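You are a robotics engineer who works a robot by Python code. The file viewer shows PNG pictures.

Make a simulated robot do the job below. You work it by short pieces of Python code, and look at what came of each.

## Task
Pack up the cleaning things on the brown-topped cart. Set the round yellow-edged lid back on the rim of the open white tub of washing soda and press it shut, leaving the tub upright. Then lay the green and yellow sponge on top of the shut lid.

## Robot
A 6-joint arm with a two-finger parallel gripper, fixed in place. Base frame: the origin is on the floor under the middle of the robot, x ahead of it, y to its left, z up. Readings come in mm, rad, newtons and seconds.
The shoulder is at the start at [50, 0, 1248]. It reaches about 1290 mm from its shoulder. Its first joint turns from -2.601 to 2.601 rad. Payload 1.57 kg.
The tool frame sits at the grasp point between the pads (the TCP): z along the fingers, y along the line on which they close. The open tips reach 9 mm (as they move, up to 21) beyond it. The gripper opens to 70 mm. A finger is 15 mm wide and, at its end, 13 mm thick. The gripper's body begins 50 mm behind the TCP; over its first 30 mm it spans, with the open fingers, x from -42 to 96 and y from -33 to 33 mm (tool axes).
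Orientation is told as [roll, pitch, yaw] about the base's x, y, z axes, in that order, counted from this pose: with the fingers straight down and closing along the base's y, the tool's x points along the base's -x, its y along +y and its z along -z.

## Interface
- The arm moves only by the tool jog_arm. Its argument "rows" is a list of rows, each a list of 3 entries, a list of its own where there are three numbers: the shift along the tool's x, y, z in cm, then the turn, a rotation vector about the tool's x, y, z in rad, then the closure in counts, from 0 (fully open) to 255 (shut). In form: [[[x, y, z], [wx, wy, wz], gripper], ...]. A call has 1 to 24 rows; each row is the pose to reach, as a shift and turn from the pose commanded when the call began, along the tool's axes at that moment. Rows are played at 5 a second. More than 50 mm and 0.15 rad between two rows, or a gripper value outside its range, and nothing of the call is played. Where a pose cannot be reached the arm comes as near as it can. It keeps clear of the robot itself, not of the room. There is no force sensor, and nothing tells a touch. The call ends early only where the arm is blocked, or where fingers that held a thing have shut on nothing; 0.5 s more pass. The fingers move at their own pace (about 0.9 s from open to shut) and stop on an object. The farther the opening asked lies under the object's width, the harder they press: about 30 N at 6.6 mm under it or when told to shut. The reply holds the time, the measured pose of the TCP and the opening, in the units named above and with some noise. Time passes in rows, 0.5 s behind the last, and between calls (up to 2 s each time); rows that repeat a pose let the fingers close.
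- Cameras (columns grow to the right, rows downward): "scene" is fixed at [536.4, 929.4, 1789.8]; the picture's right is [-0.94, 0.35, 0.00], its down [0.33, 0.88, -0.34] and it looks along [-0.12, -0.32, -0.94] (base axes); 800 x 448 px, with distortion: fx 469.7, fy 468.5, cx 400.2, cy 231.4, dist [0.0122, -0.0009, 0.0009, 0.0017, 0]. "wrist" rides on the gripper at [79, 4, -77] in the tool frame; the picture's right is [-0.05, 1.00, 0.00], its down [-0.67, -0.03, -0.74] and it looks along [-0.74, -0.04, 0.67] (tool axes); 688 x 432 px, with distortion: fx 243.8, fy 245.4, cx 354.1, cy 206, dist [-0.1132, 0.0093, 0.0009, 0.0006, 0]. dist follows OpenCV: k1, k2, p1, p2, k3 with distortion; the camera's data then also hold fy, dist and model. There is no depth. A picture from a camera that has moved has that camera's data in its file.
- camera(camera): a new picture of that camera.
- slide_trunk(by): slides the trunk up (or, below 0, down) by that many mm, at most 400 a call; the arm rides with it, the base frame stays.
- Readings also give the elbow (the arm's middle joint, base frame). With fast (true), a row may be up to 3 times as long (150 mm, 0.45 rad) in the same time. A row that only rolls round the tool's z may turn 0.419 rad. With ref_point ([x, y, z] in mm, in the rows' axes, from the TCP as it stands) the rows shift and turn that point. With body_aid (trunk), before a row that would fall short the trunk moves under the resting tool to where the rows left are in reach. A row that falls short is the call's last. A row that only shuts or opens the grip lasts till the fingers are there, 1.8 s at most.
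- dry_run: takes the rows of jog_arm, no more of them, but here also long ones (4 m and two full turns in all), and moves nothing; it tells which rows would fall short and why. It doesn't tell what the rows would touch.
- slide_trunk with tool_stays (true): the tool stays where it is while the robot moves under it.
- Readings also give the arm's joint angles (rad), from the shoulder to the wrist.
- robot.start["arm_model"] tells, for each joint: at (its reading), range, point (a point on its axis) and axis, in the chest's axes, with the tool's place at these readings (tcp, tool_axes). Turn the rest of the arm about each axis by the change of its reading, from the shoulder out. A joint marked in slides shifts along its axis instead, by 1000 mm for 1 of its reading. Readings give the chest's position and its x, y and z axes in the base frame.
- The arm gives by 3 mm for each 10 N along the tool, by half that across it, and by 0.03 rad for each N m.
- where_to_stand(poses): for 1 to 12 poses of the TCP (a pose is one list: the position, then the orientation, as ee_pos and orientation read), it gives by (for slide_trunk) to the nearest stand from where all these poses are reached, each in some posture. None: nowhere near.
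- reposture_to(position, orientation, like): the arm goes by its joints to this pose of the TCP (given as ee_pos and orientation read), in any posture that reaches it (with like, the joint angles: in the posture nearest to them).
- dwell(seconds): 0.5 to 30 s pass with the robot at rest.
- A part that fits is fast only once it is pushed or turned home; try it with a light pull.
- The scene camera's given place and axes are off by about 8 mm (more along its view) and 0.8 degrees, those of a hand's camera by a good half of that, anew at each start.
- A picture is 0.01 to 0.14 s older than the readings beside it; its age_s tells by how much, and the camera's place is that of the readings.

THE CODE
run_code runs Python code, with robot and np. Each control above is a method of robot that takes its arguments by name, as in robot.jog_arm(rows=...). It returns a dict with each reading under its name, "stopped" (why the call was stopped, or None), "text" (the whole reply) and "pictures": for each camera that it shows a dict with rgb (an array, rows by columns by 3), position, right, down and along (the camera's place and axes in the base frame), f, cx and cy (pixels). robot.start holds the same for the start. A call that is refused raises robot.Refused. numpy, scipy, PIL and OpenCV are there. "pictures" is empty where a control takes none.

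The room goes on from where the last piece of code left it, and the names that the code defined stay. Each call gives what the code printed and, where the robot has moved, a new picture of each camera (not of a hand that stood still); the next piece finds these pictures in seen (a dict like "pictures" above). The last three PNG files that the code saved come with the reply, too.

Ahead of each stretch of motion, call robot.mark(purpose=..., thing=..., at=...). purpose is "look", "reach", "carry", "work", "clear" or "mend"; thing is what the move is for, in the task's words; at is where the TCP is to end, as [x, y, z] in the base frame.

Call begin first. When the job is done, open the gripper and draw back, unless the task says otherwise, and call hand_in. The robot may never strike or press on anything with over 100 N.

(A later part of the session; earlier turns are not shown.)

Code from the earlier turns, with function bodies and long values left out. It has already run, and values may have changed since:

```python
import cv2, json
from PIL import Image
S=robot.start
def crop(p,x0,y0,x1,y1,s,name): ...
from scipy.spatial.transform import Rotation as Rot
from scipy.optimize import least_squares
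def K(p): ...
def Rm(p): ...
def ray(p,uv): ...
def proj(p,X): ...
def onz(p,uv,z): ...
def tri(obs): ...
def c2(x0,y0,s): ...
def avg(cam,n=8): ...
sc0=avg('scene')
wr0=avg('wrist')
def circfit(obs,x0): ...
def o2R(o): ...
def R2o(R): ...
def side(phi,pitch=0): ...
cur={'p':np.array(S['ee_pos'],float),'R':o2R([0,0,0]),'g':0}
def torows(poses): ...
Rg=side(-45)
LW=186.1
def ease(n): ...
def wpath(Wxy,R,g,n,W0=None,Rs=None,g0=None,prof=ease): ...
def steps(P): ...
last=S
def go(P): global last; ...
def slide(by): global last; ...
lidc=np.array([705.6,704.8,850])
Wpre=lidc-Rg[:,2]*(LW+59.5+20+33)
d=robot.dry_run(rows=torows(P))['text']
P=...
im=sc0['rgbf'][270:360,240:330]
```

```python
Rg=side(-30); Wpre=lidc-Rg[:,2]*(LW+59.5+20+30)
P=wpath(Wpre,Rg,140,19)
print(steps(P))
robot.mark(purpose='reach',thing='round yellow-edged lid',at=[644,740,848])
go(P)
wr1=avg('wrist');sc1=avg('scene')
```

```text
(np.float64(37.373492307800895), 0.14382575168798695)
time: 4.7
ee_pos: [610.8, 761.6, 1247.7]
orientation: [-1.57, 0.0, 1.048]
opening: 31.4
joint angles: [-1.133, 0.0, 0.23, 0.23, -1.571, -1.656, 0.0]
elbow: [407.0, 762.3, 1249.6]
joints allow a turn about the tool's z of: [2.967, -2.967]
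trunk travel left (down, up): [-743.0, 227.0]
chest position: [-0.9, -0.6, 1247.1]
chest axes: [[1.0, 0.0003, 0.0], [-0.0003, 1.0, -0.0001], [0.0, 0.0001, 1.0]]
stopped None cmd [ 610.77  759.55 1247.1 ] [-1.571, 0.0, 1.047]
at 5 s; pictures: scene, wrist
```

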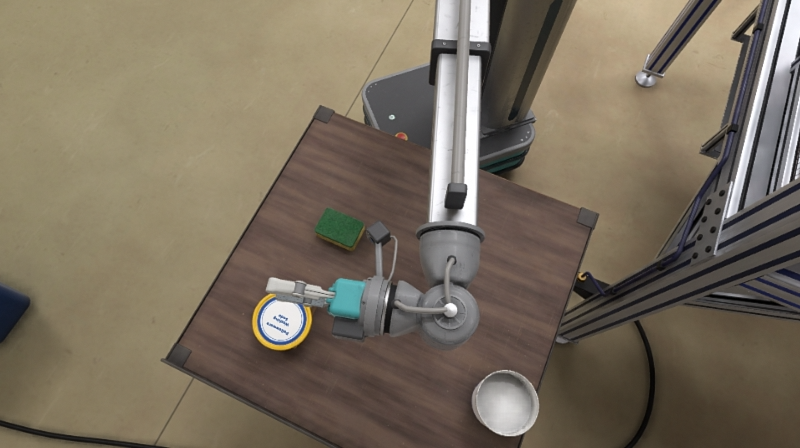

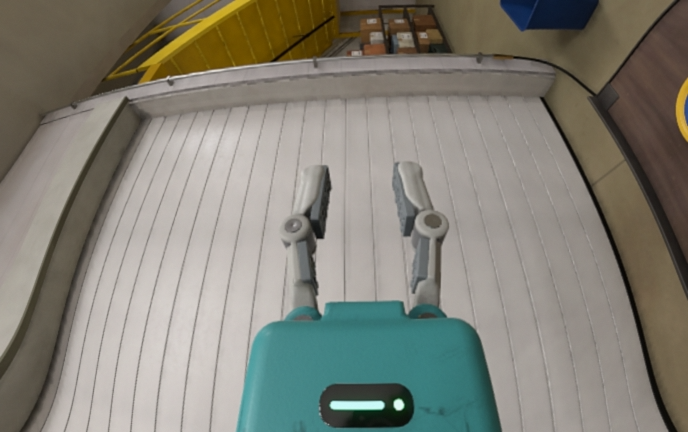

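```python
st1=last
slide(-290)
st2=last
wr2=avg('wrist');sc2=avg('scene')
crop(wr2,430,30,660,260,5,'a.png')
```

```text
time: 8.3
ee_pos: [609.5, 758.3, 959.3]
orientation: [-1.577, -0.002, 1.047]
opening: 31.4
joint angles: [-1.133, 0.0, 0.23, 0.23, -1.576, -1.656, 0.0]
elbow: [407.1, 759.2, 955.4]
trunk travel left (down, up): [-453.0, 517.0]
chest position: [-0.1, 0.2, 957.0]
chest axes: [[1.0, 0.0003, -0.0001], [-0.0003, 1.0, -0.0001], [0.0001, 0.0001, 1.0]]
stopped None cmd [610.77 759.55 957.1 ]
at 8 s; pictures: scene, wrist, a.png
```

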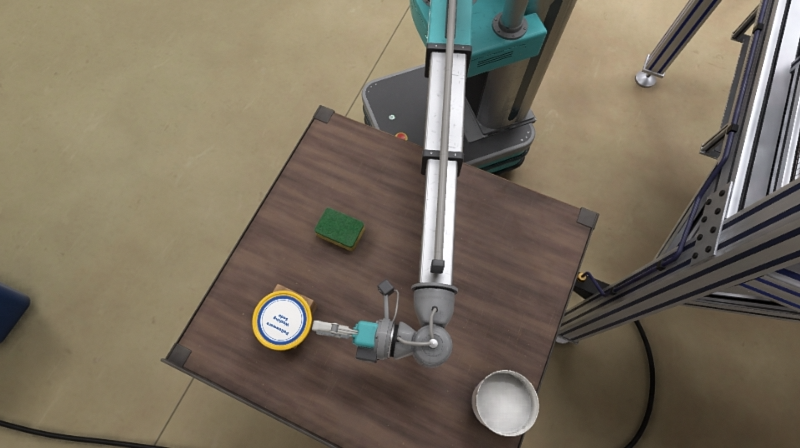

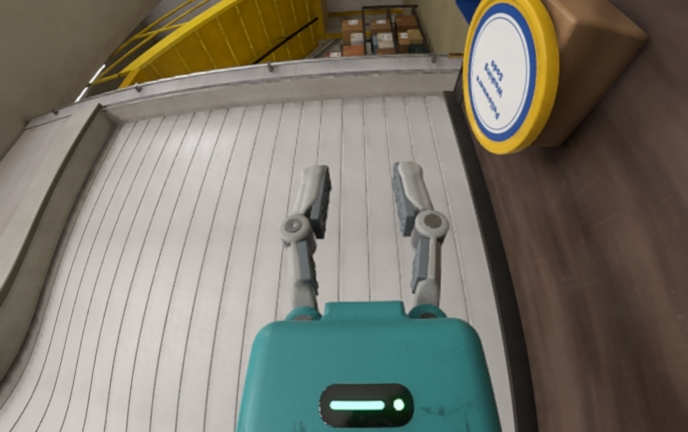

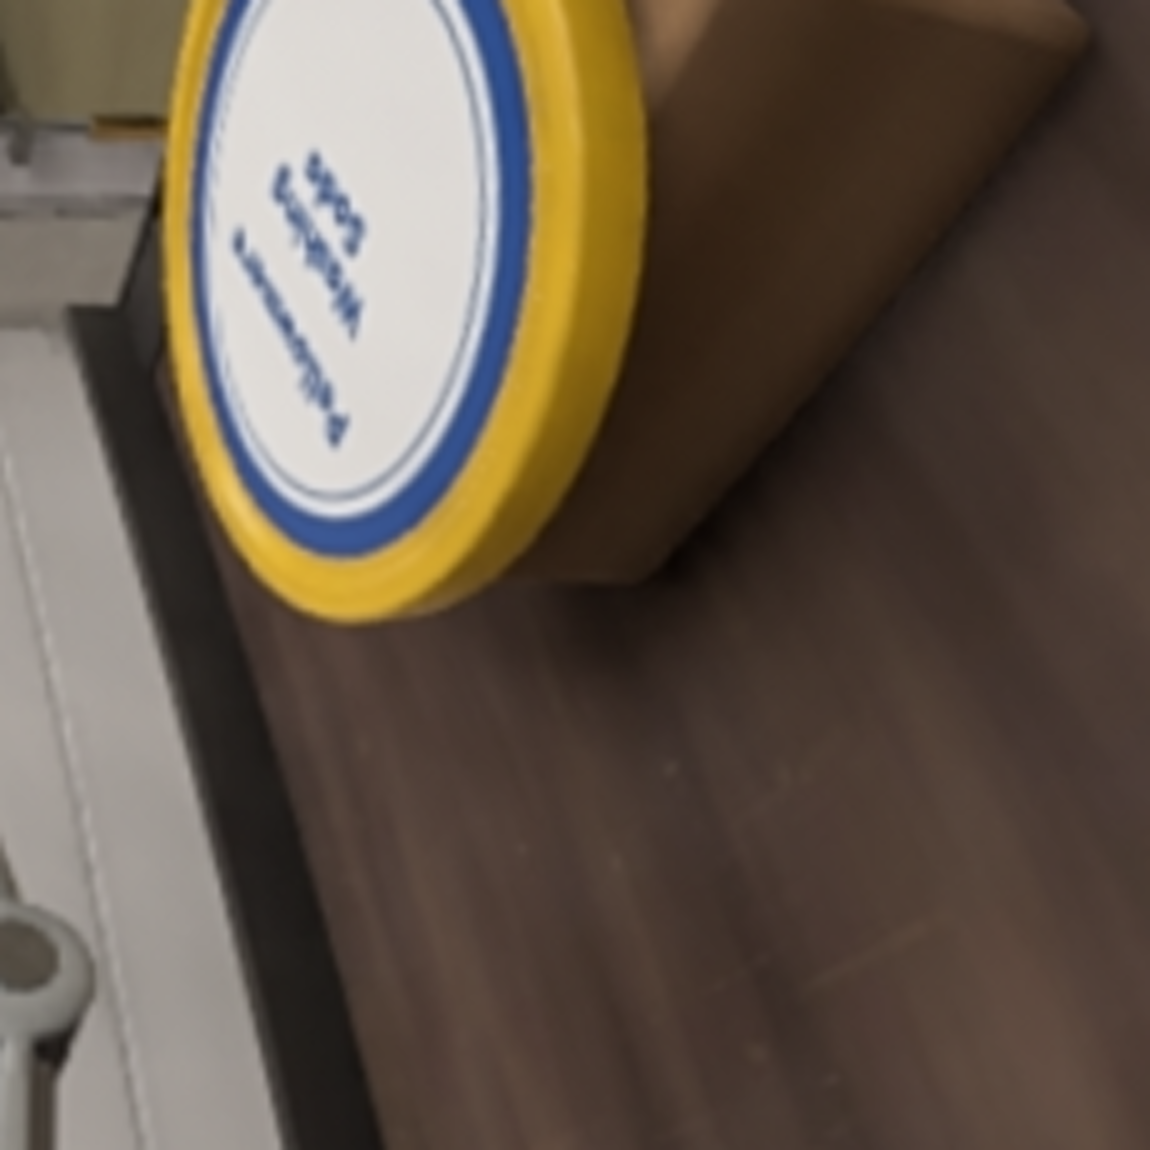

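```python
for i in range(3):
    r=robot.camera(camera='wrist'); print({k:v for k,v in r.items() if k not in('pictures',)}, r['pictures']['wrist']['position'])
for st,w in [(S,wr0),(st1,wr1),(st2,wr2)]:
    R=o2R(st['orientation']); print(w['position'],R.T@(w['position']-st['ee_pos']),np.round(R.T@Rm(w),4).T.tolist())
print(st2['joint angles'])
crop(wr2,260,140,470,330,6,'a.png')
crop(sc1,255,210,490,360,6,'b.png')
crop(sc2,240,270,470,380,6,'c.png')
```

```text
{'stopped': None, 'text': 'taken', 'taken': ''} [502.8 728.9 954.5]
{'stopped': None, 'text': 'taken', 'taken': ''} [502.8 728.9 954.5]
{'stopped': None, 'text': 'taken', 'taken': ''} [502.8 728.9 954.5]
[ 254.6  501.9 1138.8] [ 80.12   5.18 -77.88] [[-0.0522, 0.9986, 0.0011], [-0.6669, -0.0341, -0.7444], [-0.7433, -0.0396, 0.6678]]
[ 505.1  729.  1245.5] [ 81.02   2.26 -75.3 ] [[-0.0525, 0.9986, 0.0007], [-0.6661, -0.0345, -0.745], [-0.744, -0.0395, 0.667]]
[502.8 728.9 954.5] [ 78.84   4.16 -77.72] [[-0.054, 0.9985, -0.0011], [-0.6663, -0.0369, -0.7448], [-0.7437, -0.0395, 0.6673]]
[-1.133, 0.0, 0.23, 0.23, -1.576, -1.656, 0.0]
at 8 s; pictures: a.png, b.png, c.png
```

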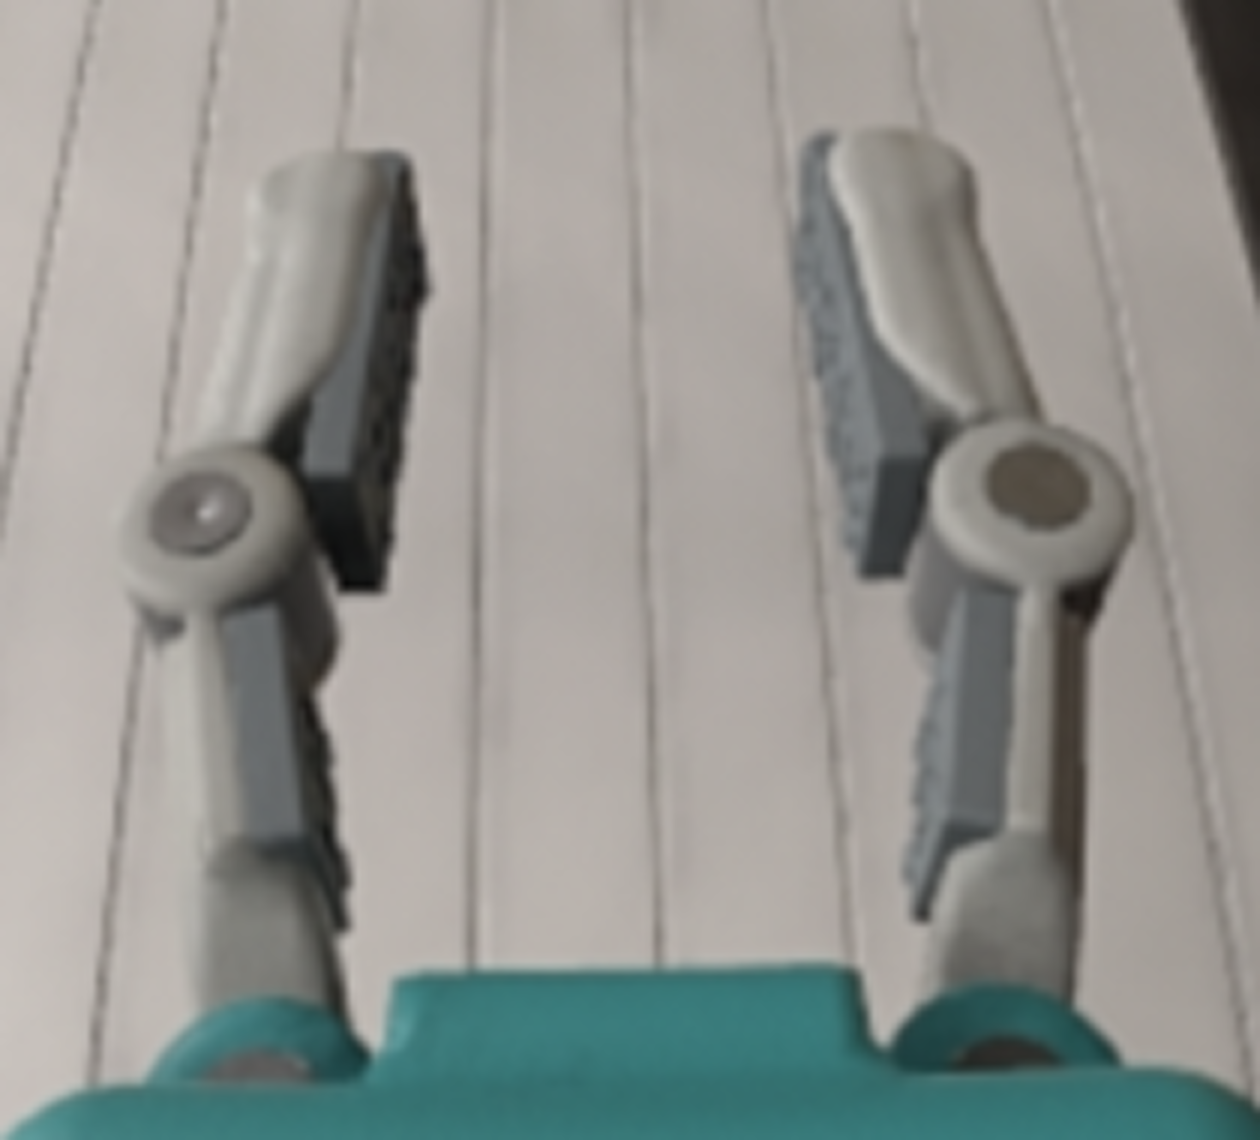

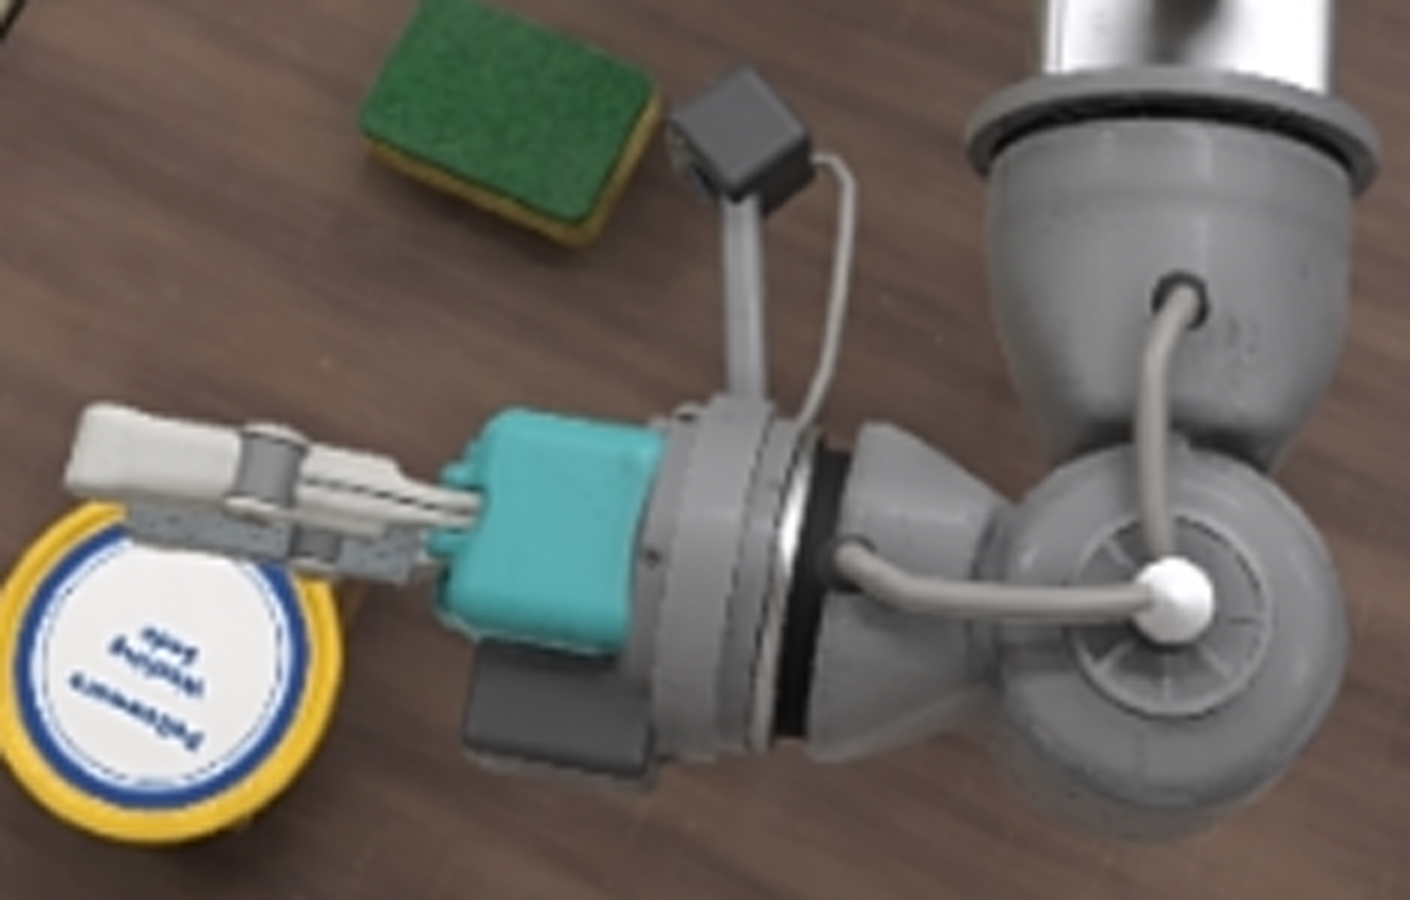

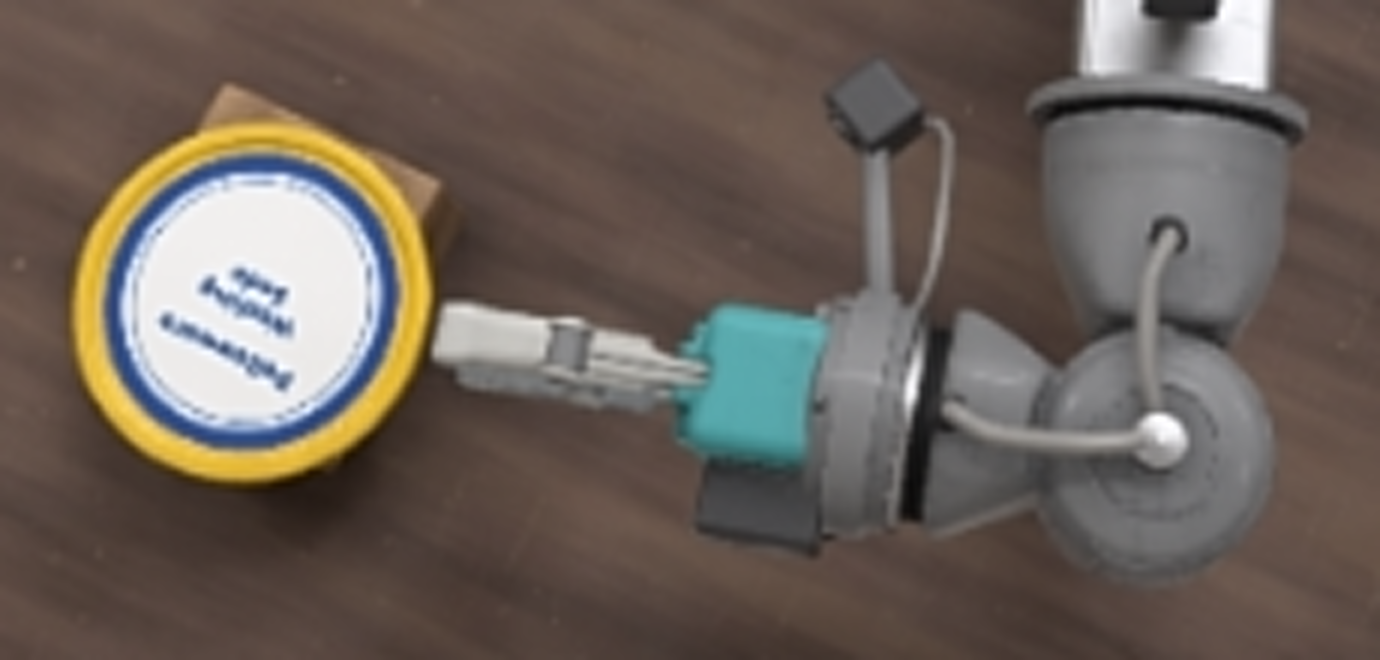

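```python
def cropg(p,x0,y0,x1,y1,s,name,g=0.6):
    im=p['rgbf'][y0:y1,x0:x1]
    im=cv2.resize((255*(im/255)**g).astype(np.float32),None,fx=s,fy=s,interpolation=cv2.INTER_CUBIC)
    Image.fromarray(np.clip(im,0,255).astype(np.uint8)).save(name)
cropg(wr0,210,160,520,300,5,'a.png',0.8)
def cropc(p,x0,y0,x1,y1,s,name,lo=20,hi=140):
    im=(p['rgbf'][y0:y1,x0:x1]-lo)/(hi-lo)*255
    im=cv2.resize(im.astype(np.float32),None,fx=s,fy=s,interpolation=cv2.INTER_CUBIC)
    Image.fromarray(np.clip(im,0,255).astype(np.uint8)).save(name)
def ortho(p,z,x0,x1,y0,y1,res):
    xs=np.arange(x0,x1,res);ys=np.arange(y1,y0,-res)
    X,Y=np.meshgrid(xs,ys);Pts=np.c_[X.ravel(),Y.ravel(),np.full(X.size,z)]
    uv=pj(p,Pts).astype(np.float32).reshape(X.shape+(2,))
    return cv2.remap(p['rgbf'].astype(np.float32),uv[...,0],uv[...,1],cv2.INTER_CUBIC)
def pj(p,X):
    c=(np.atleast_2d(X)-p['position'])@Rm(p)
    x=c[:,0]/c[:,2];y=c[:,1]/c[:,2];k1,k2,p1,p2,_=p['dist'];r2=x*x+y*y;f=1+k1*r2+k2*r2*r2
    uv=np.c_[p['f']*(x*f+2*p1*x*y+p2*(r2+2*x*x))+p['cx'],p['fy']*(y*f+p1*(r2+2*y*y)+2*p2*x*y)+p['cy']]
    uv[c[:,2]<=0]=-1000
    return uv
o=np.hstack([ortho(p,782,600,950,600,980,0.5) for p in (sc0,wr2)])
Image.fromarray(np.clip((o-30)/100*255,0,255).astype(np.uint8)).save('b.png')
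o=np.hstack([ortho(p,853,620,790,620,790,0.25) for p in (sc0,wr2)])
Image.fromarray(np.clip(o,0,255).astype(np.uint8)).save('c.png')
```

```text
at 8 s; pictures: a.png, b.png, c.png
```

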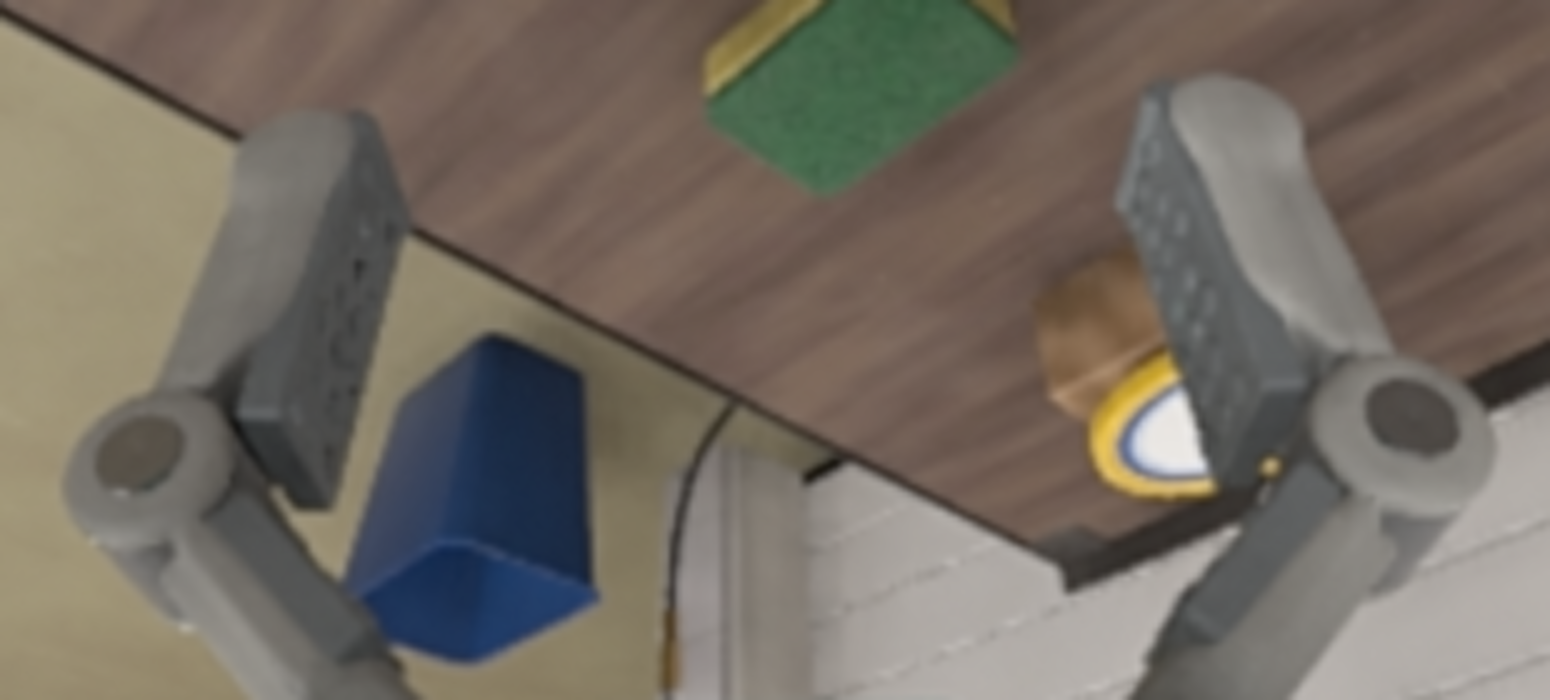

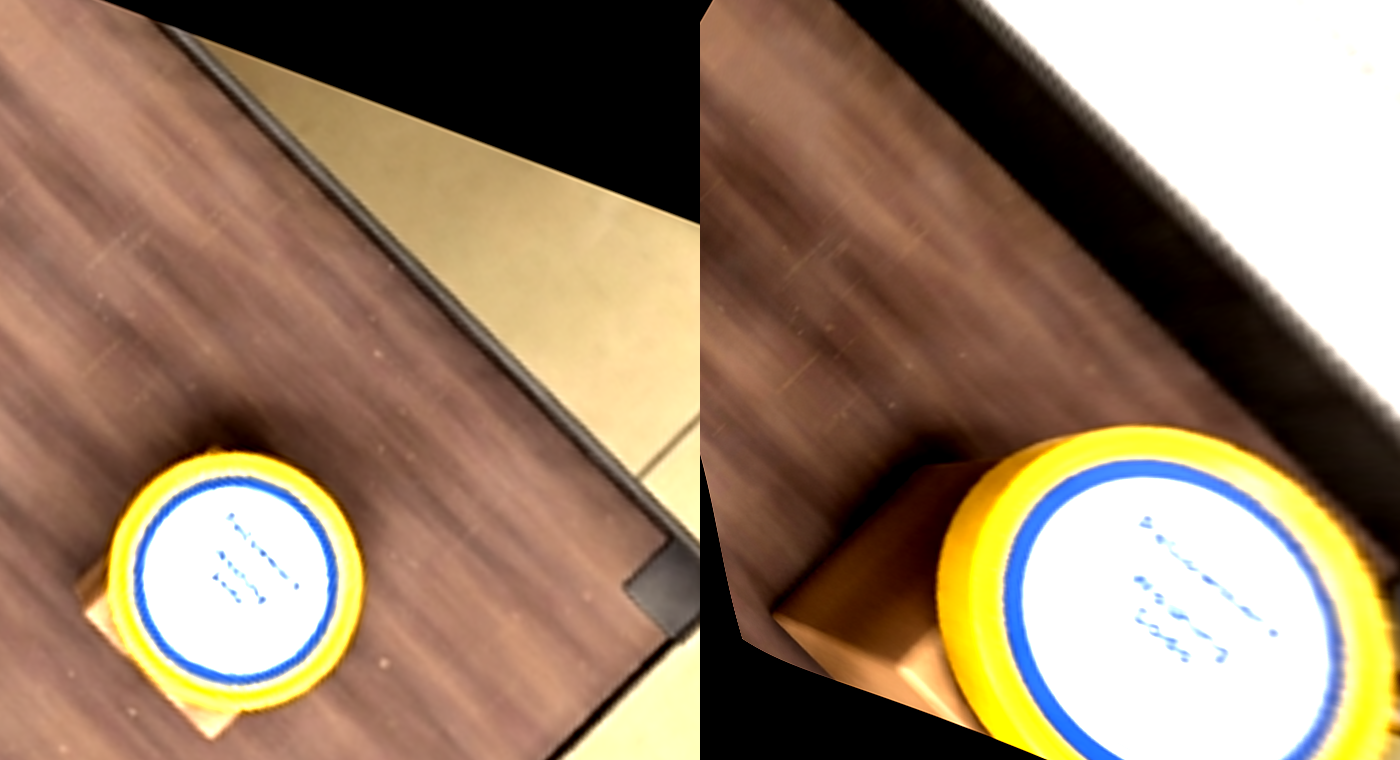

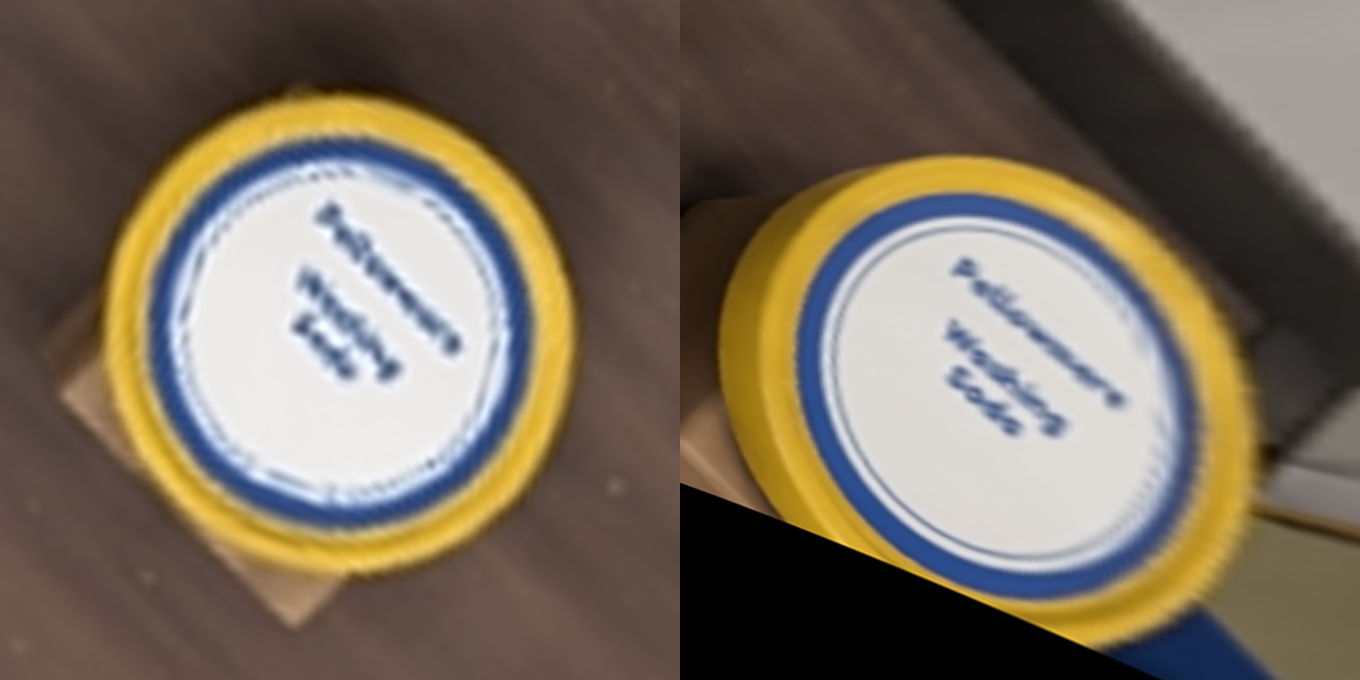

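```python
AM=S['arm_model']
def fk(q,zc):
    p=np.array(AM['tcp'],float);R=np.array(AM['tool_axes']).T
    for i in range(6,-1,-1):
        d=q[i]-AM['at'][i];ax=np.array(AM['axis'][i]);pt=np.array(AM['point'][i])
        if np.linalg.norm(ax)<.5: continue
        if AM['slides'][i]: p=p+ax*d*1000
        else:
            Q=Rot.from_rotvec(ax*d).as_matrix();p=pt+Q@(p-pt);R=Q@R
    return p+[0,0,zc],R
Mp=np.array([79.4,4,-77.]); MR=Rot.from_matrix(np.array([[-0.0526, 0.9986, 0.0003], [-0.6664, -0.035, -0.7448], [-0.7437, -0.0394, 0.6673]]).T).as_matrix()
PAR={};PRI={};FR={};OBS={}
def par(n,v,sig=None):
    PAR[n]=np.atleast_1d(np.array(v,float)).copy()
    if sig is not None: PRI[n]=(PAR[n].copy(),np.broadcast_to(np.array(sig,float),PAR[n].shape).copy())
def addframe(k,st,w,s,zc):
    R1=o2R(st['orientation']);R2=Rm(w)@MR.T;p3,R3=fk(st['joint angles'],zc)
    R=Rot.from_matrix([R1,R2,R3]).mean().as_matrix()
    p1=np.array(st['ee_pos']);p2=w['position']-R@Mp
    print(k,p1,p2,p3,[np.round(R2o(x),4).tolist() for x in (R1,R2,R3)])
    FR[k]=dict(p=(p1+p2+2*p3)/4,R=R,w=w,s=s,open=st['opening'])
    par('f%s'%k,np.zeros(6),[.6]*3+[.001]*3)
rv=lambda v:cv2.Rodrigues(np.array(v,float))[0]
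def tool(k,Q=PAR):
    d=Q['f%s'%k];return FR[k]['p']+d[:3],rv(d[3:])@FR[k]['R']
def cam(k,Q=PAR,img=None):
    if k=='s':
        p=dict(sc0 if img is None else img);R=Rs0@rv(Q['sc'][3:]);p['position']=sc0['position']+Rs0@Q['sc'][:3]
    else:
        p=dict(FR[k]['w']);t,Rt=tool(k,Q);R=Rt@MR@rv(Q['wc'][3:]);p['position']=t+Rt@(Mp+Q['wc'][:3])
    p['right'],p['down'],p['along']=R.T;return p
Rs0=Rm(sc0)
par('sc',np.zeros(6),[6,6,10,.01,.01,.01]);par('wc',np.zeros(6),[3,3,3,.006,.006,.006])
addframe(0,S,wr0,sc0,1247.3);addframe(1,st1,wr1,sc1,1247.3);addframe(2,st2,wr2,sc2,957.3)
def pt(name,k,f,uv,sig=.5):
    uv=np.array(uv,float);OBS[name]=lambda Q,C:((pj(C[k],f(Q))-uv)/sig).ravel()
def tp(k,f):
    def g(Q):
        t,R=tool(k,Q);return t+np.array(f(Q))@R.T
    return g
def cpts(c,R,r,th): return c+r*(np.cos(th)[:,None]*R[:,0]+np.sin(th)[:,None]*R[:,1])
def circ(name,k,f,uv,sig=.5):
    uv=np.array(uv,float)
    c,R,r=f(PAR);th=np.linspace(0,2*np.pi,1440,endpoint=False);q=pj(cam(k),cpts(c,R,r,th))
    th0=th[np.argmin(((uv[:,None]-q[None])**2).sum(2),1)]
    def res(Q,C):
        c,R,r=f(Q);t=th0.copy()
        for it in range(3):
            q=pj(C[k],cpts(c,R,r,np.r_[t,t+1e-4]));q0=q[:len(t)];d=(q[len(t):]-q0)/1e-4
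            t=t+np.clip(((uv-q0)*d).sum(1)/(d*d).sum(1),-.15,.15)
        d/=np.linalg.norm(d,axis=1,keepdims=True);e=uv-q0
        return (e[:,0]*d[:,1]-e[:,1]*d[:,0])/sig
    OBS[name]=res
class Cams(dict):
    def __init__(s,Q): s.Q=Q
    def __missing__(s,k): s[k]=cam(k,s.Q);return s[k]
def solve(show=(),free=None,obs=None,verbose=True):
    names=list(PAR) if free is None else free;idx=np.cumsum([0]+[len(PAR[n]) for n in names])
    on=list(OBS) if obs is None else obs
    def un(x):
        Q=dict(PAR);Q.update({n:x[idx[i]:idx[i+1]] for i,n in enumerate(names)});return Q
    def f(x):
        Q=un(x);C=Cams(Q)
        return np.concatenate([OBS[o](Q,C) for o in on]+[(Q[n]-PRI[n][0])/PRI[n][1] for n in PRI if n in names])
    s=least_squares(f,np.concatenate([PAR[n] for n in names]),x_scale='jac',loss='soft_l1',f_scale=2,max_nfev=25)
    PAR.update(un(s.x));sd=np.sqrt(np.abs(np.diag(np.linalg.pinv(s.jac.T@s.jac,rcond=1e-16))))
    C=Cams(PAR)
    if verbose: print({o:round(float(np.sqrt(np.mean(OBS[o](PAR,C)**2))),1) for o in on})
    for n in show:
        i=names.index(n);print(n,np.round(PAR[n],4 if n in('sc','wc') else 3).tolist(),'+-',np.round(sd[idx[i]:idx[i+1]],3).tolist())
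I3=np.eye(3)
# fingers
f0=c2(210,160,5);f2=c2(260,140,6)
par('padw',7.5,1);par('padz',[-20,-10]);par('kn',[9,12,-3]);par('dop',0,.4)
for k,i,ff,U in [(0,0,f0,[(276,414),(1263,389),(328,508),(1224,487),(139,452),(1411,416)]),(2,1,f2,[(355,476),(877,459),(384,591),(860,578),(200,510),(1038,484)])]:
    def F(Q,k=k,i=i):
        h=FR[k]['open']/2+Q['dop'][0];w=Q['padw'][0];z=Q['padz'][i];n=Q['kn']
        return [[w,-h,z],[w,h,z],[-w,-h,z],[-w,h,z],[n[0],-h-n[1],z+n[2]],[n[0],h+n[1],z+n[2]]]
    pt('fing%d'%k,k,tp(k,F),[ff(*u) for u in U],.6)
par('ball',45,10);par('knuck',[7,0],[2,1])
s1=c2(255,210,6);s2=c2(240,270,6)
pt('ball1','s',tp(1,lambda Q:[0,-Q['ball'][0],-LW]),s1(1174,601),.3);pt('ball2','s',tp(2,lambda Q:[0,-Q['ball'][0],-LW]),s2(1161,441),.3)
kf=lambda Q:[0,-15.7-Q['kn'][1]-Q['knuck'][0],Q['padz'][1]+Q['kn'][2]+Q['knuck'][1]]
pt('kn1','s',tp(1,kf),s1(268,465),.7);pt('kn2','s',tp(2,kf),s2(568,345),.7)
# world points
a=c2(230,190,6);c=c2(330,20,4)
par('spz',812)
for i,(u,w) in enumerate([(a(585,100),c(80,645)),(a(810,200),c(238,515)),(a(735,345),c(340,600)),(a(503,248),c(178,722))]):
    par('sp%d'%i,onz(sc0,u,812)[:2]);F=lambda Q,i=i:np.r_[Q['sp%d'%i],Q['spz']]
    pt('sps%d'%i,'s',F,u,.8);pt('spw%d'%i,0,F,w,.8)
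par('tz',782)
a12=c2(240,270,12);b12=c2(400,195,12);w2=c2(430,30,5)
par('bz',840);par('bA',[695,628]);par('bB',[636,686]);par('bC',[707,753])
pt('bAs','s',lambda Q:np.r_[Q['bA'],Q['bz']],a12(453,163),.8);pt('bAw',0,lambda Q:np.r_[Q['bA'],Q['bz']],b12(238,530),.8)
pt('bBs','s',lambda Q:[np.r_[Q['bB'],Q['bz']],np.r_[Q['bB'],Q['tz']],np.r_[Q['bC'],Q['tz']]],[a12(886,365),a12(932,418),a12(675,937)],.8)
pt('bBw',2,lambda Q:[np.r_[Q['bB'],Q['tz']],np.r_[Q['bC'],Q['tz']]],[w2(1092,42),w2(640,584)],1.5)
for i,(u,w) in enumerate([((378,353),(262,354)),((100,297),(97,303)),((192,386),(192,405)),((97,264),(90,270))][:0]): pass
for i,(u,w) in enumerate([((327,213),(283,267)),((453,347),(436,400)),((347,372),(334,427)),((390,373),(377,427))]):
    us=pj(sc0,[620+u[0]*.25,790-u[1]*.25,853]);uw=pj(wr2,[620+w[0]*.25,790-w[1]*.25,853])
    par('tx%d'%i,[620+u[0]*.25,790-u[1]*.25]);F=lambda Q,i=i:np.r_[Q['tx%d'%i],Q['lid'][2]]
    pt('txs%d'%i,'s',F,us,.7);pt('txw%d'%i,2,F,uw,1)
par('lid',[705,700,850]);par('rl',48);par('rw',42.5)
from scipy.ndimage import map_coordinates,gaussian_filter1d,gaussian_filter
def edges(p,chan,c,R,r,ths,sign,half=3,minc=8):
    ths=np.array(ths);q=pj(p,cpts(c,R,r,ths));d=pj(p,cpts(c,R,r,ths+1e-3))-q;d/=np.linalg.norm(d,axis=1,keepdims=True)
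    n=np.c_[d[:,1],-d[:,0]];o=pj(p,cpts(c,R,r+1,ths))-q;n*=np.sign((n*o).sum(1))[:,None]
    s=np.arange(-half,half+.01,.1);out=[];H,W=chan.shape
    L=q[:,None]+n[:,None]*s[None,:,None]
    V=map_coordinates(chan,[L[...,1],L[...,0]],order=3,mode='nearest')
    for l,v in zip(L,V):
        g=gaussian_filter1d(v,4,order=1,mode='nearest')*10*sign if sign else abs(gaussian_filter1d(v,4,order=1,mode='nearest')*10)
        j=np.argmax(g)
        if 3<j<len(s)-4 and g[j]>minc and 2<l[j,0]<W-3 and 2<l[j,1]<H-3: out.append(l[j])
    return np.array(out)
lum=lambda p:p['rgbf']@[.299,.587,.114]
TH=np.radians(np.arange(0,360,10))
def ringpts(p,c,rl,rw,h): return edges(p,lum(p),c,I3,rl,TH,1,h),edges(p,lum(p),c,I3,rw,TH,-1,h)
eo,ei=ringpts(sc0,np.array([705,707,853.]),48.5,43,1.6)
print(len(eo),len(ei))
circ('los','s',lambda Q:(Q['lid'],I3,Q['rl'][0]),eo);circ('lis','s',lambda Q:(Q['lid'],I3,Q['rw'][0]),ei)
import time;t0=time.time()
solve(['sc','wc','lid','rl','rw','tz','bz','spz','padw','padz','kn','ball']);print(time.time()-t0)
```

```text
0 [ 334.8  496.8 1061. ] [ 334.06  497.99 1061.86] [ 335.16  498.33 1061.4 ] [[0.001, -0.001, 0.0], [0.0002, -0.0004, 0.0005], [0.0016, -0.001, 0.0001]]
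1 [ 610.8  761.6 1247.7] [ 611.46  759.35 1249.47] [ 609.62  758.14 1247.56] [[-1.57, 0.0, 1.048], [-1.5704, 0.0002, 1.0483], [-1.571, -0.0001, 1.0478]]
2 [609.5 758.3 959.3] [609.16 759.18 959.07] [609.62 758.14 958.48] [[-1.577, -0.002, 1.047], [-1.5756, -0.0033, 1.0471], [-1.576, -0.0005, 1.0478]]
36 36
{'fing0': 0.7, 'fing2': 0.3, 'ball1': 0.1, 'ball2': 0.3, 'kn1': 0.1, 'kn2': 0.2, 'sps0': 0.5, 'spw0': 0.5, 'sps1': 0.2, 'spw1': 0.2, 'sps2': 0.1, 'spw2': 0.1, 'sps3': 0.6, 'spw3': 0.6, 'bAs': 0.1, 'bAw': 0.1, 'bBs': 0.5, 'bBw': 0.5, 'txs0': 1.2, 'txw0': 1.6, 'txs1': 0.1, 'txw1': 0.2, 'txs2': 0.5, 'txw2': 0.6, 'txs3': 0.4, 'txw3': 0.5, 'los': 0.5, 'lis': 0.5}
sc [1.8281, -8.0197, 4.1545, 0.0097, -0.0007, -0.0035] +- [2.265, 2.424, 4.155, 0.003, 0.003, 0.005]
wc [-0.7044, -3.4443, 1.4499, 0.0035, 0.002, -0.0029] +- [0.695, 0.448, 1.571, 0.005, 0.004, 0.002]
lid [696.26, 692.737, 858.58] +- [1.675, 0.986, 1.317]
rl [48.419] +- [0.28]
rw [42.565] +- [0.259]
tz [798.431] +- [2.348]
bz [847.363] +- [3.223]
spz [824.221] +- [2.646]
padw [6.555] +- [0.156]
padz [-27.055, -16.309] +- [1.437, 1.425]
kn [7.06, 9.532, -3.021] +- [0.877, 0.415, 0.613]
ball [46.221] +- [5.726]
2.2300119400024414
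at 8 s; pictures: none, as the robot has not moved
```

```python
for it in range(2):
    eo,ei=ringpts(cam(2),PAR['lid'],PAR['rl'][0],PAR['rw'][0],2.5)
    print(len(eo),len(ei))
    circ('low2',2,lambda Q:(Q['lid'],I3,Q['rl'][0]),eo);circ('liw2',2,lambda Q:(Q['lid'],I3,Q['rw'][0]),ei)
    solve([],verbose=False)
def hp(o):
    g=np.log(o@[.299,.587,.114]+5);return (gaussian_filter(g,1.2)-gaussian_filter(g,6)).astype(np.float32)
def woodmask(o):
    o=cv2.GaussianBlur(o,(0,0),1.5);r,g,b=o[...,0]+1e-3,o[...,1]+1e-3,o[...,2]+1e-3
    return (r/g>1.12)&(r/g<1.36)&(g/b>1.0)&(g/b<1.28)&(r>55)&(r<135)
def tablematch(k,simg,box,hw=30,sr=6,minc=.8):
    x0,x1,y0,y1=box;z=PAR['tz'][0];cs=cam('s',img=simg);cw=cam(k)
    A=ortho(cs,z,x0,x1,y0,y1,1.);B=ortho(cw,z,x0,x1,y0,y1,1.)
    m=cv2.erode((woodmask(A)&woodmask(B)).astype(np.uint8),np.ones((13,13)));a,b=hp(np.maximum(A,0)),hp(np.maximum(B,0));us=[];uw=[];Ws=[];sh=[]
    for i in range(hw+sr,a.shape[0]-hw-sr,hw):
        for j in range(hw+sr,a.shape[1]-hw-sr,hw):
            if not m[i-hw:i+hw+1,j-hw:j+hw+1].all(): continue
            r=cv2.matchTemplate(b[i-hw-sr:i+hw+sr+1,j-hw-sr:j+hw+sr+1],a[i-hw:i+hw+1,j-hw:j+hw+1],cv2.TM_CCOEFF_NORMED)
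            u,v=np.unravel_index(r.argmax(),r.shape)
            if r.max()<minc or min(u,v)<1 or max(u,v)>2*sr-1: continue
            g=np.array([r[u,v+1]-r[u,v-1],r[u+1,v]-r[u-1,v]])/2;hxy=(r[u+1,v+1]+r[u-1,v-1]-r[u+1,v-1]-r[u-1,v+1])/4
            H=-np.array([[r[u,v+1]+r[u,v-1]-2*r[u,v],hxy],[hxy,r[u+1,v]+r[u-1,v]-2*r[u,v]]]);e,V=np.linalg.eigh(H)
            if e[0]<.003: continue
            d=np.linalg.solve(H,g)+[v-sr,u-sr];sh.append(d)
            us.append(pj(cs,[x0+j,y1-i,z])[0]);uw.append(pj(cw,[x0+j+d[0],y1-i-d[1],z])[0]);Ws.append((np.sqrt(e/e[1])[:,None]*V.T)*[1,-1]/.7)
    us,uw,Ws=np.array(us),np.array(uw),np.array(Ws);print(k,len(us),np.mean(sh,0),np.std(sh,0))
    if len(us)<2: return
    ds=ray(cs,us)@Rm(cs);dw=ray(cw,uw)@Rm(cw)
    def res(Q,C):
        X=[]
        for p,d in((C['s'],ds),(C[k],dw)):
            D=d@Rm(p).T;X.append(p['position']+D*((Q['tz'][0]-p['position'][2])/D[:,2])[:,None])
        return np.einsum('nij,nj->ni',Ws,(X[0]-X[1])[:,:2]).ravel()
    OBS['tab%s'%k]=res
for it in range(2):
    tablematch(0,sc0,(100,850,250,1100));tablematch(2,sc0,(450,950,600,1100))
    solve(['sc','wc','lid','rl','rw','tz','bz','spz','padw','padz','bA','bB','bC','f0','f1','f2'],verbose=it==1)
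def overlay(p,curves,box,s,name,g=1):
    x0,y0,x1,y1=box;im=255*(p['rgbf'][y0:y1,x0:x1]/255)**g
    im=np.clip(cv2.resize(im.astype(np.float32),None,fx=s,fy=s,interpolation=cv2.INTER_CUBIC),0,255).astype(np.uint8)
    for X,col in curves:
        for u in (pj(p,X)-[x0,y0]+.5)*s-.5:
            if abs(u).max()<5000: cv2.circle(im,(int(round(u[0])),int(round(u[1]))),1,col,-1)
    Image.fromarray(im).save(name)
T3=np.radians(np.arange(0,360,3))
L=PAR['lid']
overlay(cam(2),[(cpts(L,I3,PAR['rl'][0],T3),(255,0,0)),(cpts(L,I3,58.5,T3),(0,255,0)),(cpts(L-[0,0,11],I3,58.5,T3),(0,255,255))],(440,0,600,170),7,'a.png')
overlay(cam('s'),[(cpts(L,I3,PAR['rl'][0],T3),(255,0,0)),(cpts(L,I3,58.5,T3),(0,255,0)),(cpts(L-[0,0,11],I3,58.5,T3),(0,255,255))],(240,275,330,360),10,'b.png')
```

```text
20 27
21 29
0 154 [-0.62  0.22] [1.97 1.43]
2 7 [-0.04 -1.62] [0.36 0.32]
sc [3.0278, -8.6059, 4.0935, 0.0084, -0.0024, 0.001] +- [1.441, 1.819, 2.039, 0.002, 0.002, 0.002]
wc [0.1435, -3.2801, 1.9891, -0.0009, 0.0009, -0.0009] +- [0.58, 0.196, 0.637, 0.001, 0.002, 0.001]
lid [697.704, 691.593, 857.371] +- [1.188, 0.626, 0.77]
rl [48.605] +- [0.199]
rw [42.292] +- [0.179]
tz [795.783] +- [0.955]
bz [848.844] +- [2.268]
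spz [825.174] +- [1.541]
padw [6.636] +- [0.153]
padz [-26.495, -15.693] +- [0.672, 0.7]
bA [687.119, 614.914] +- [2.003, 1.386]
bB [628.991, 674.801] +- [1.307, 0.968]
bC [697.442, 744.057] +- [1.819, 1.208]
f0 [-0.073, 0.446, 0.164, -0.0, -0.001, 0.001] +- [0.536, 0.616, 0.572, 0.001, 0.001, 0.001]
f1 [-0.268, -0.338, 0.077, 0.0, 0.0, 0.0] +- [0.554, 0.559, 0.595, 0.001, 0.001, 0.001]
f2 [0.409, -0.037, -0.255, 0.001, 0.0, -0.001] +- [0.489, 0.529, 0.575, 0.001, 0.001, 0.001]
0 154 [0.03 0.03] [0.28 0.3 ]
2 7 [-0.84 -0.86] [0.1  0.09]
{'fing0': 0.8, 'fing2': 0.3, 'ball1': 0.2, 'ball2': 0.7, 'kn1': 0.1, 'kn2': 0.4, 'sps0': 0.4, 'spw0': 0.4, 'sps1': 0.3, 'spw1': 0.2, 'sps2': 0.1, 'spw2': 0.1, 'sps3': 0.6, 'spw3': 0.7, 'bAs': 0.1, 'bAw': 0.1, 'bBs': 0.7, 'bBw': 0.6, 'txs0': 1.0, 'txw0': 1.3, 'txs1': 0.5, 'txw1': 0.4, 'txs2': 0.7, 'txw2': 0.7, 'txs3': 0.7, 'txw3': 0.7, 'los': 0.6, 'lis': 0.6, 'low2': 3.0, 'liw2': 2.8, 'tab0': 0.2, 'tab2': 0.6}
sc [2.9878, -8.5482, 4.1615, 0.0085, -0.0024, 0.0009] +- [1.438, 1.814, 2.036, 0.002, 0.002, 0.002]
wc [0.1523, -3.2812, 1.9924, -0.001, 0.0009, -0.0009] +- [0.58, 0.196, 0.636, 0.001, 0.002, 0.001]
lid [697.656, 691.592, 857.4] +- [1.184, 0.626, 0.771]
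rl [48.596] +- [0.198]
rw [42.284] +- [0.179]
tz [795.832] +- [0.954]
bz [848.895] +- [2.268]
spz [825.221] +- [1.54]
padw [6.638] +- [0.153]
padz [-26.494, -15.692] +- [0.671, 0.699]
bA [687.073, 614.929] +- [2.001, 1.386]
bB [628.957, 674.799] +- [1.305, 0.968]
bC [697.384, 744.04] +- [1.816, 1.207]
f0 [-0.09, 0.458, 0.175, -0.0, -0.001, 0.001] +- [0.536, 0.619, 0.572, 0.001, 0.001, 0.001]
f1 [-0.252, -0.338, 0.074, 0.0, 0.0, 0.0] +- [0.552, 0.559, 0.595, 0.001, 0.001, 0.001]
f2 [0.41, -0.047, -0.262, 0.001, 0.0, -0.001] +- [0.489, 0.529, 0.575, 0.001, 0.001, 0.001]
at 8 s; pictures: a.png, b.png
```

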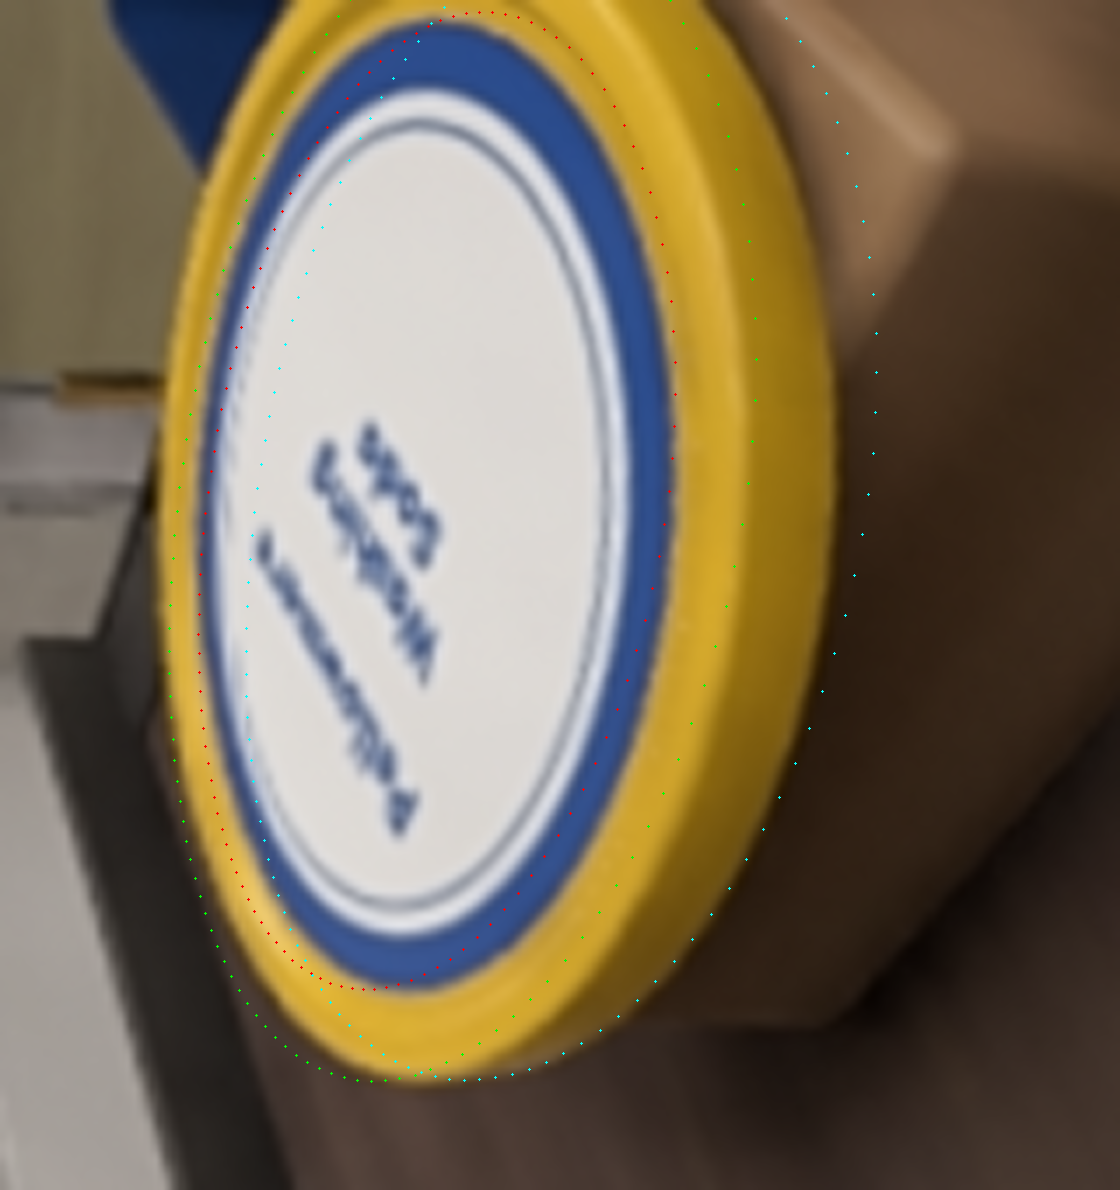

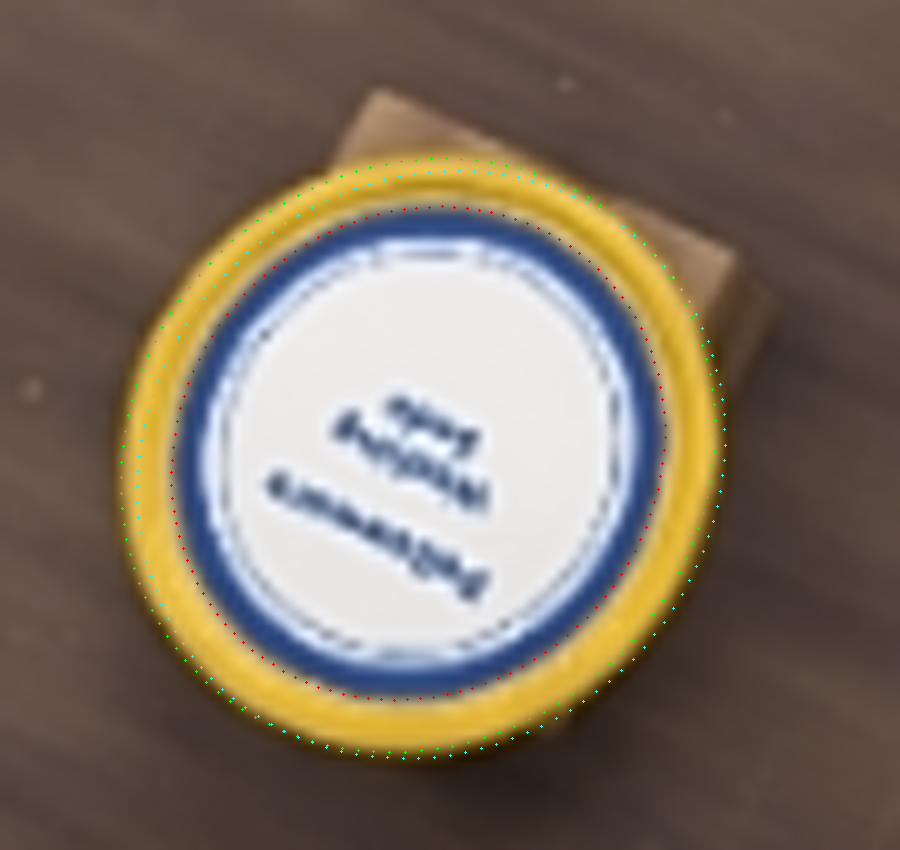

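```python
par('lt',[0,0],.2)
tilt=lambda t:rv([t[0],t[1],0])
w7=c2(440,0,7)
eo=[w7(*u) for u in [(440,22),(320,100),(240,290),(197,550),(230,790),(300,930),(410,993),(530,925),(630,730),(676,450),(640,230),(560,90)]]
circ('low2',2,lambda Q:(Q['lid'],tilt(Q['lt']),Q['rl'][0]),eo);OBS.pop('liw2')
def ringpts(p,c,R,rl,rw,h): return edges(p,lum(p),c,R,rl,TH,1,h),edges(p,lum(p),c,R,rw,TH,-1,h)
for it in range(3):
    solve([],verbose=False)
    for k,nm,h in [(2,'w2',2.5),('s','s',1.6)]:
        eo,ei=ringpts(cam(k),PAR['lid'],tilt(PAR['lt']),PAR['rl'][0],PAR['rw'][0],h)
        circ('lo'+nm,k,lambda Q:(Q['lid'],tilt(Q['lt']),Q['rl'][0]),eo);circ('li'+nm,k,lambda Q:(Q['lid'],tilt(Q['lt']),Q['rw'][0]),ei)
pt('bBw2',2,lambda Q:np.r_[Q['bB'],Q['bz']],w7(950,152),1.2)
solve(['sc','wc','lid','lt','rl','rw','tz','bz','spz','padw','padz','bA','bB','bC','f0','f1','f2'])
L=PAR['lid'];RL=tilt(PAR['lt']);n=RL[:,2];print(n)
cv=[(cpts(L,RL,PAR['rl'][0],T3),(255,0,0)),(cpts(L+n*1,RL,57.5,T3),(0,255,0)),(cpts(L-n*9,RL,58,T3),(0,255,255))]
overlay(cam(2),cv,(440,0,600,170),7,'a.png')
overlay(cam('s'),cv,(240,275,330,360),10,'b.png')
overlay(cam(0),cv,(400,195,490,285),10,'c.png')
```

```text
{'fing0': 0.8, 'fing2': 0.4, 'ball1': 0.1, 'ball2': 0.3, 'kn1': 0.2, 'kn2': 0.2, 'sps0': 0.4, 'spw0': 0.4, 'sps1': 0.3, 'spw1': 0.2, 'sps2': 0.1, 'spw2': 0.1, 'sps3': 0.7, 'spw3': 0.7, 'bAs': 0.1, 'bAw': 0.1, 'bBs': 0.8, 'bBw': 0.6, 'txs0': 1.1, 'txw0': 1.5, 'txs1': 0.3, 'txw1': 0.3, 'txs2': 0.6, 'txw2': 0.7, 'txs3': 0.5, 'txw3': 0.6, 'los': 0.3, 'lis': 0.2, 'low2': 0.4, 'tab0': 0.2, 'tab2': 0.2, 'liw2': 0.3, 'bBw2': 0.2}
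sc [3.9775, -8.0642, 5.6504, 0.0092, -0.0037, -0.0019] +- [1.428, 1.797, 1.998, 0.002, 0.002, 0.002]
wc [-0.4478, -3.5532, 2.1585, -0.0014, 0.0031, -0.0037] +- [0.583, 0.205, 0.626, 0.001, 0.002, 0.001]
lid [696.955, 692.598, 858.412] +- [1.156, 0.619, 0.737]
lt [-0.111, -0.003] +- [0.003, 0.003]
rl [48.086] +- [0.18]
rw [42.02] +- [0.161]
tz [796.017] +- [0.924]
bz [849.212] +- [1.181]
spz [825.388] +- [1.524]
padw [6.595] +- [0.15]
padz [-26.707, -16.019] +- [0.663, 0.694]
bA [686.802, 615.452] +- [1.812, 1.374]
bB [629.235, 674.905] +- [1.292, 0.786]
bC [697.102, 743.994] +- [1.84, 1.185]
f0 [-0.031, 0.199, 0.136, -0.0, -0.0, 0.0] +- [0.532, 0.576, 0.566, 0.001, 0.001, 0.001]
f1 [-0.292, -0.125, 0.017, 0.0, -0.0, 0.0] +- [0.556, 0.536, 0.593, 0.001, 0.001, 0.001]
f2 [0.394, -0.02, -0.158, 0.0, 0.0, -0.0] +- [0.483, 0.528, 0.562, 0.001, 0.001, 0.001]
[-0.    0.11  0.99]
at 8 s; pictures: a.png, b.png, c.png
```

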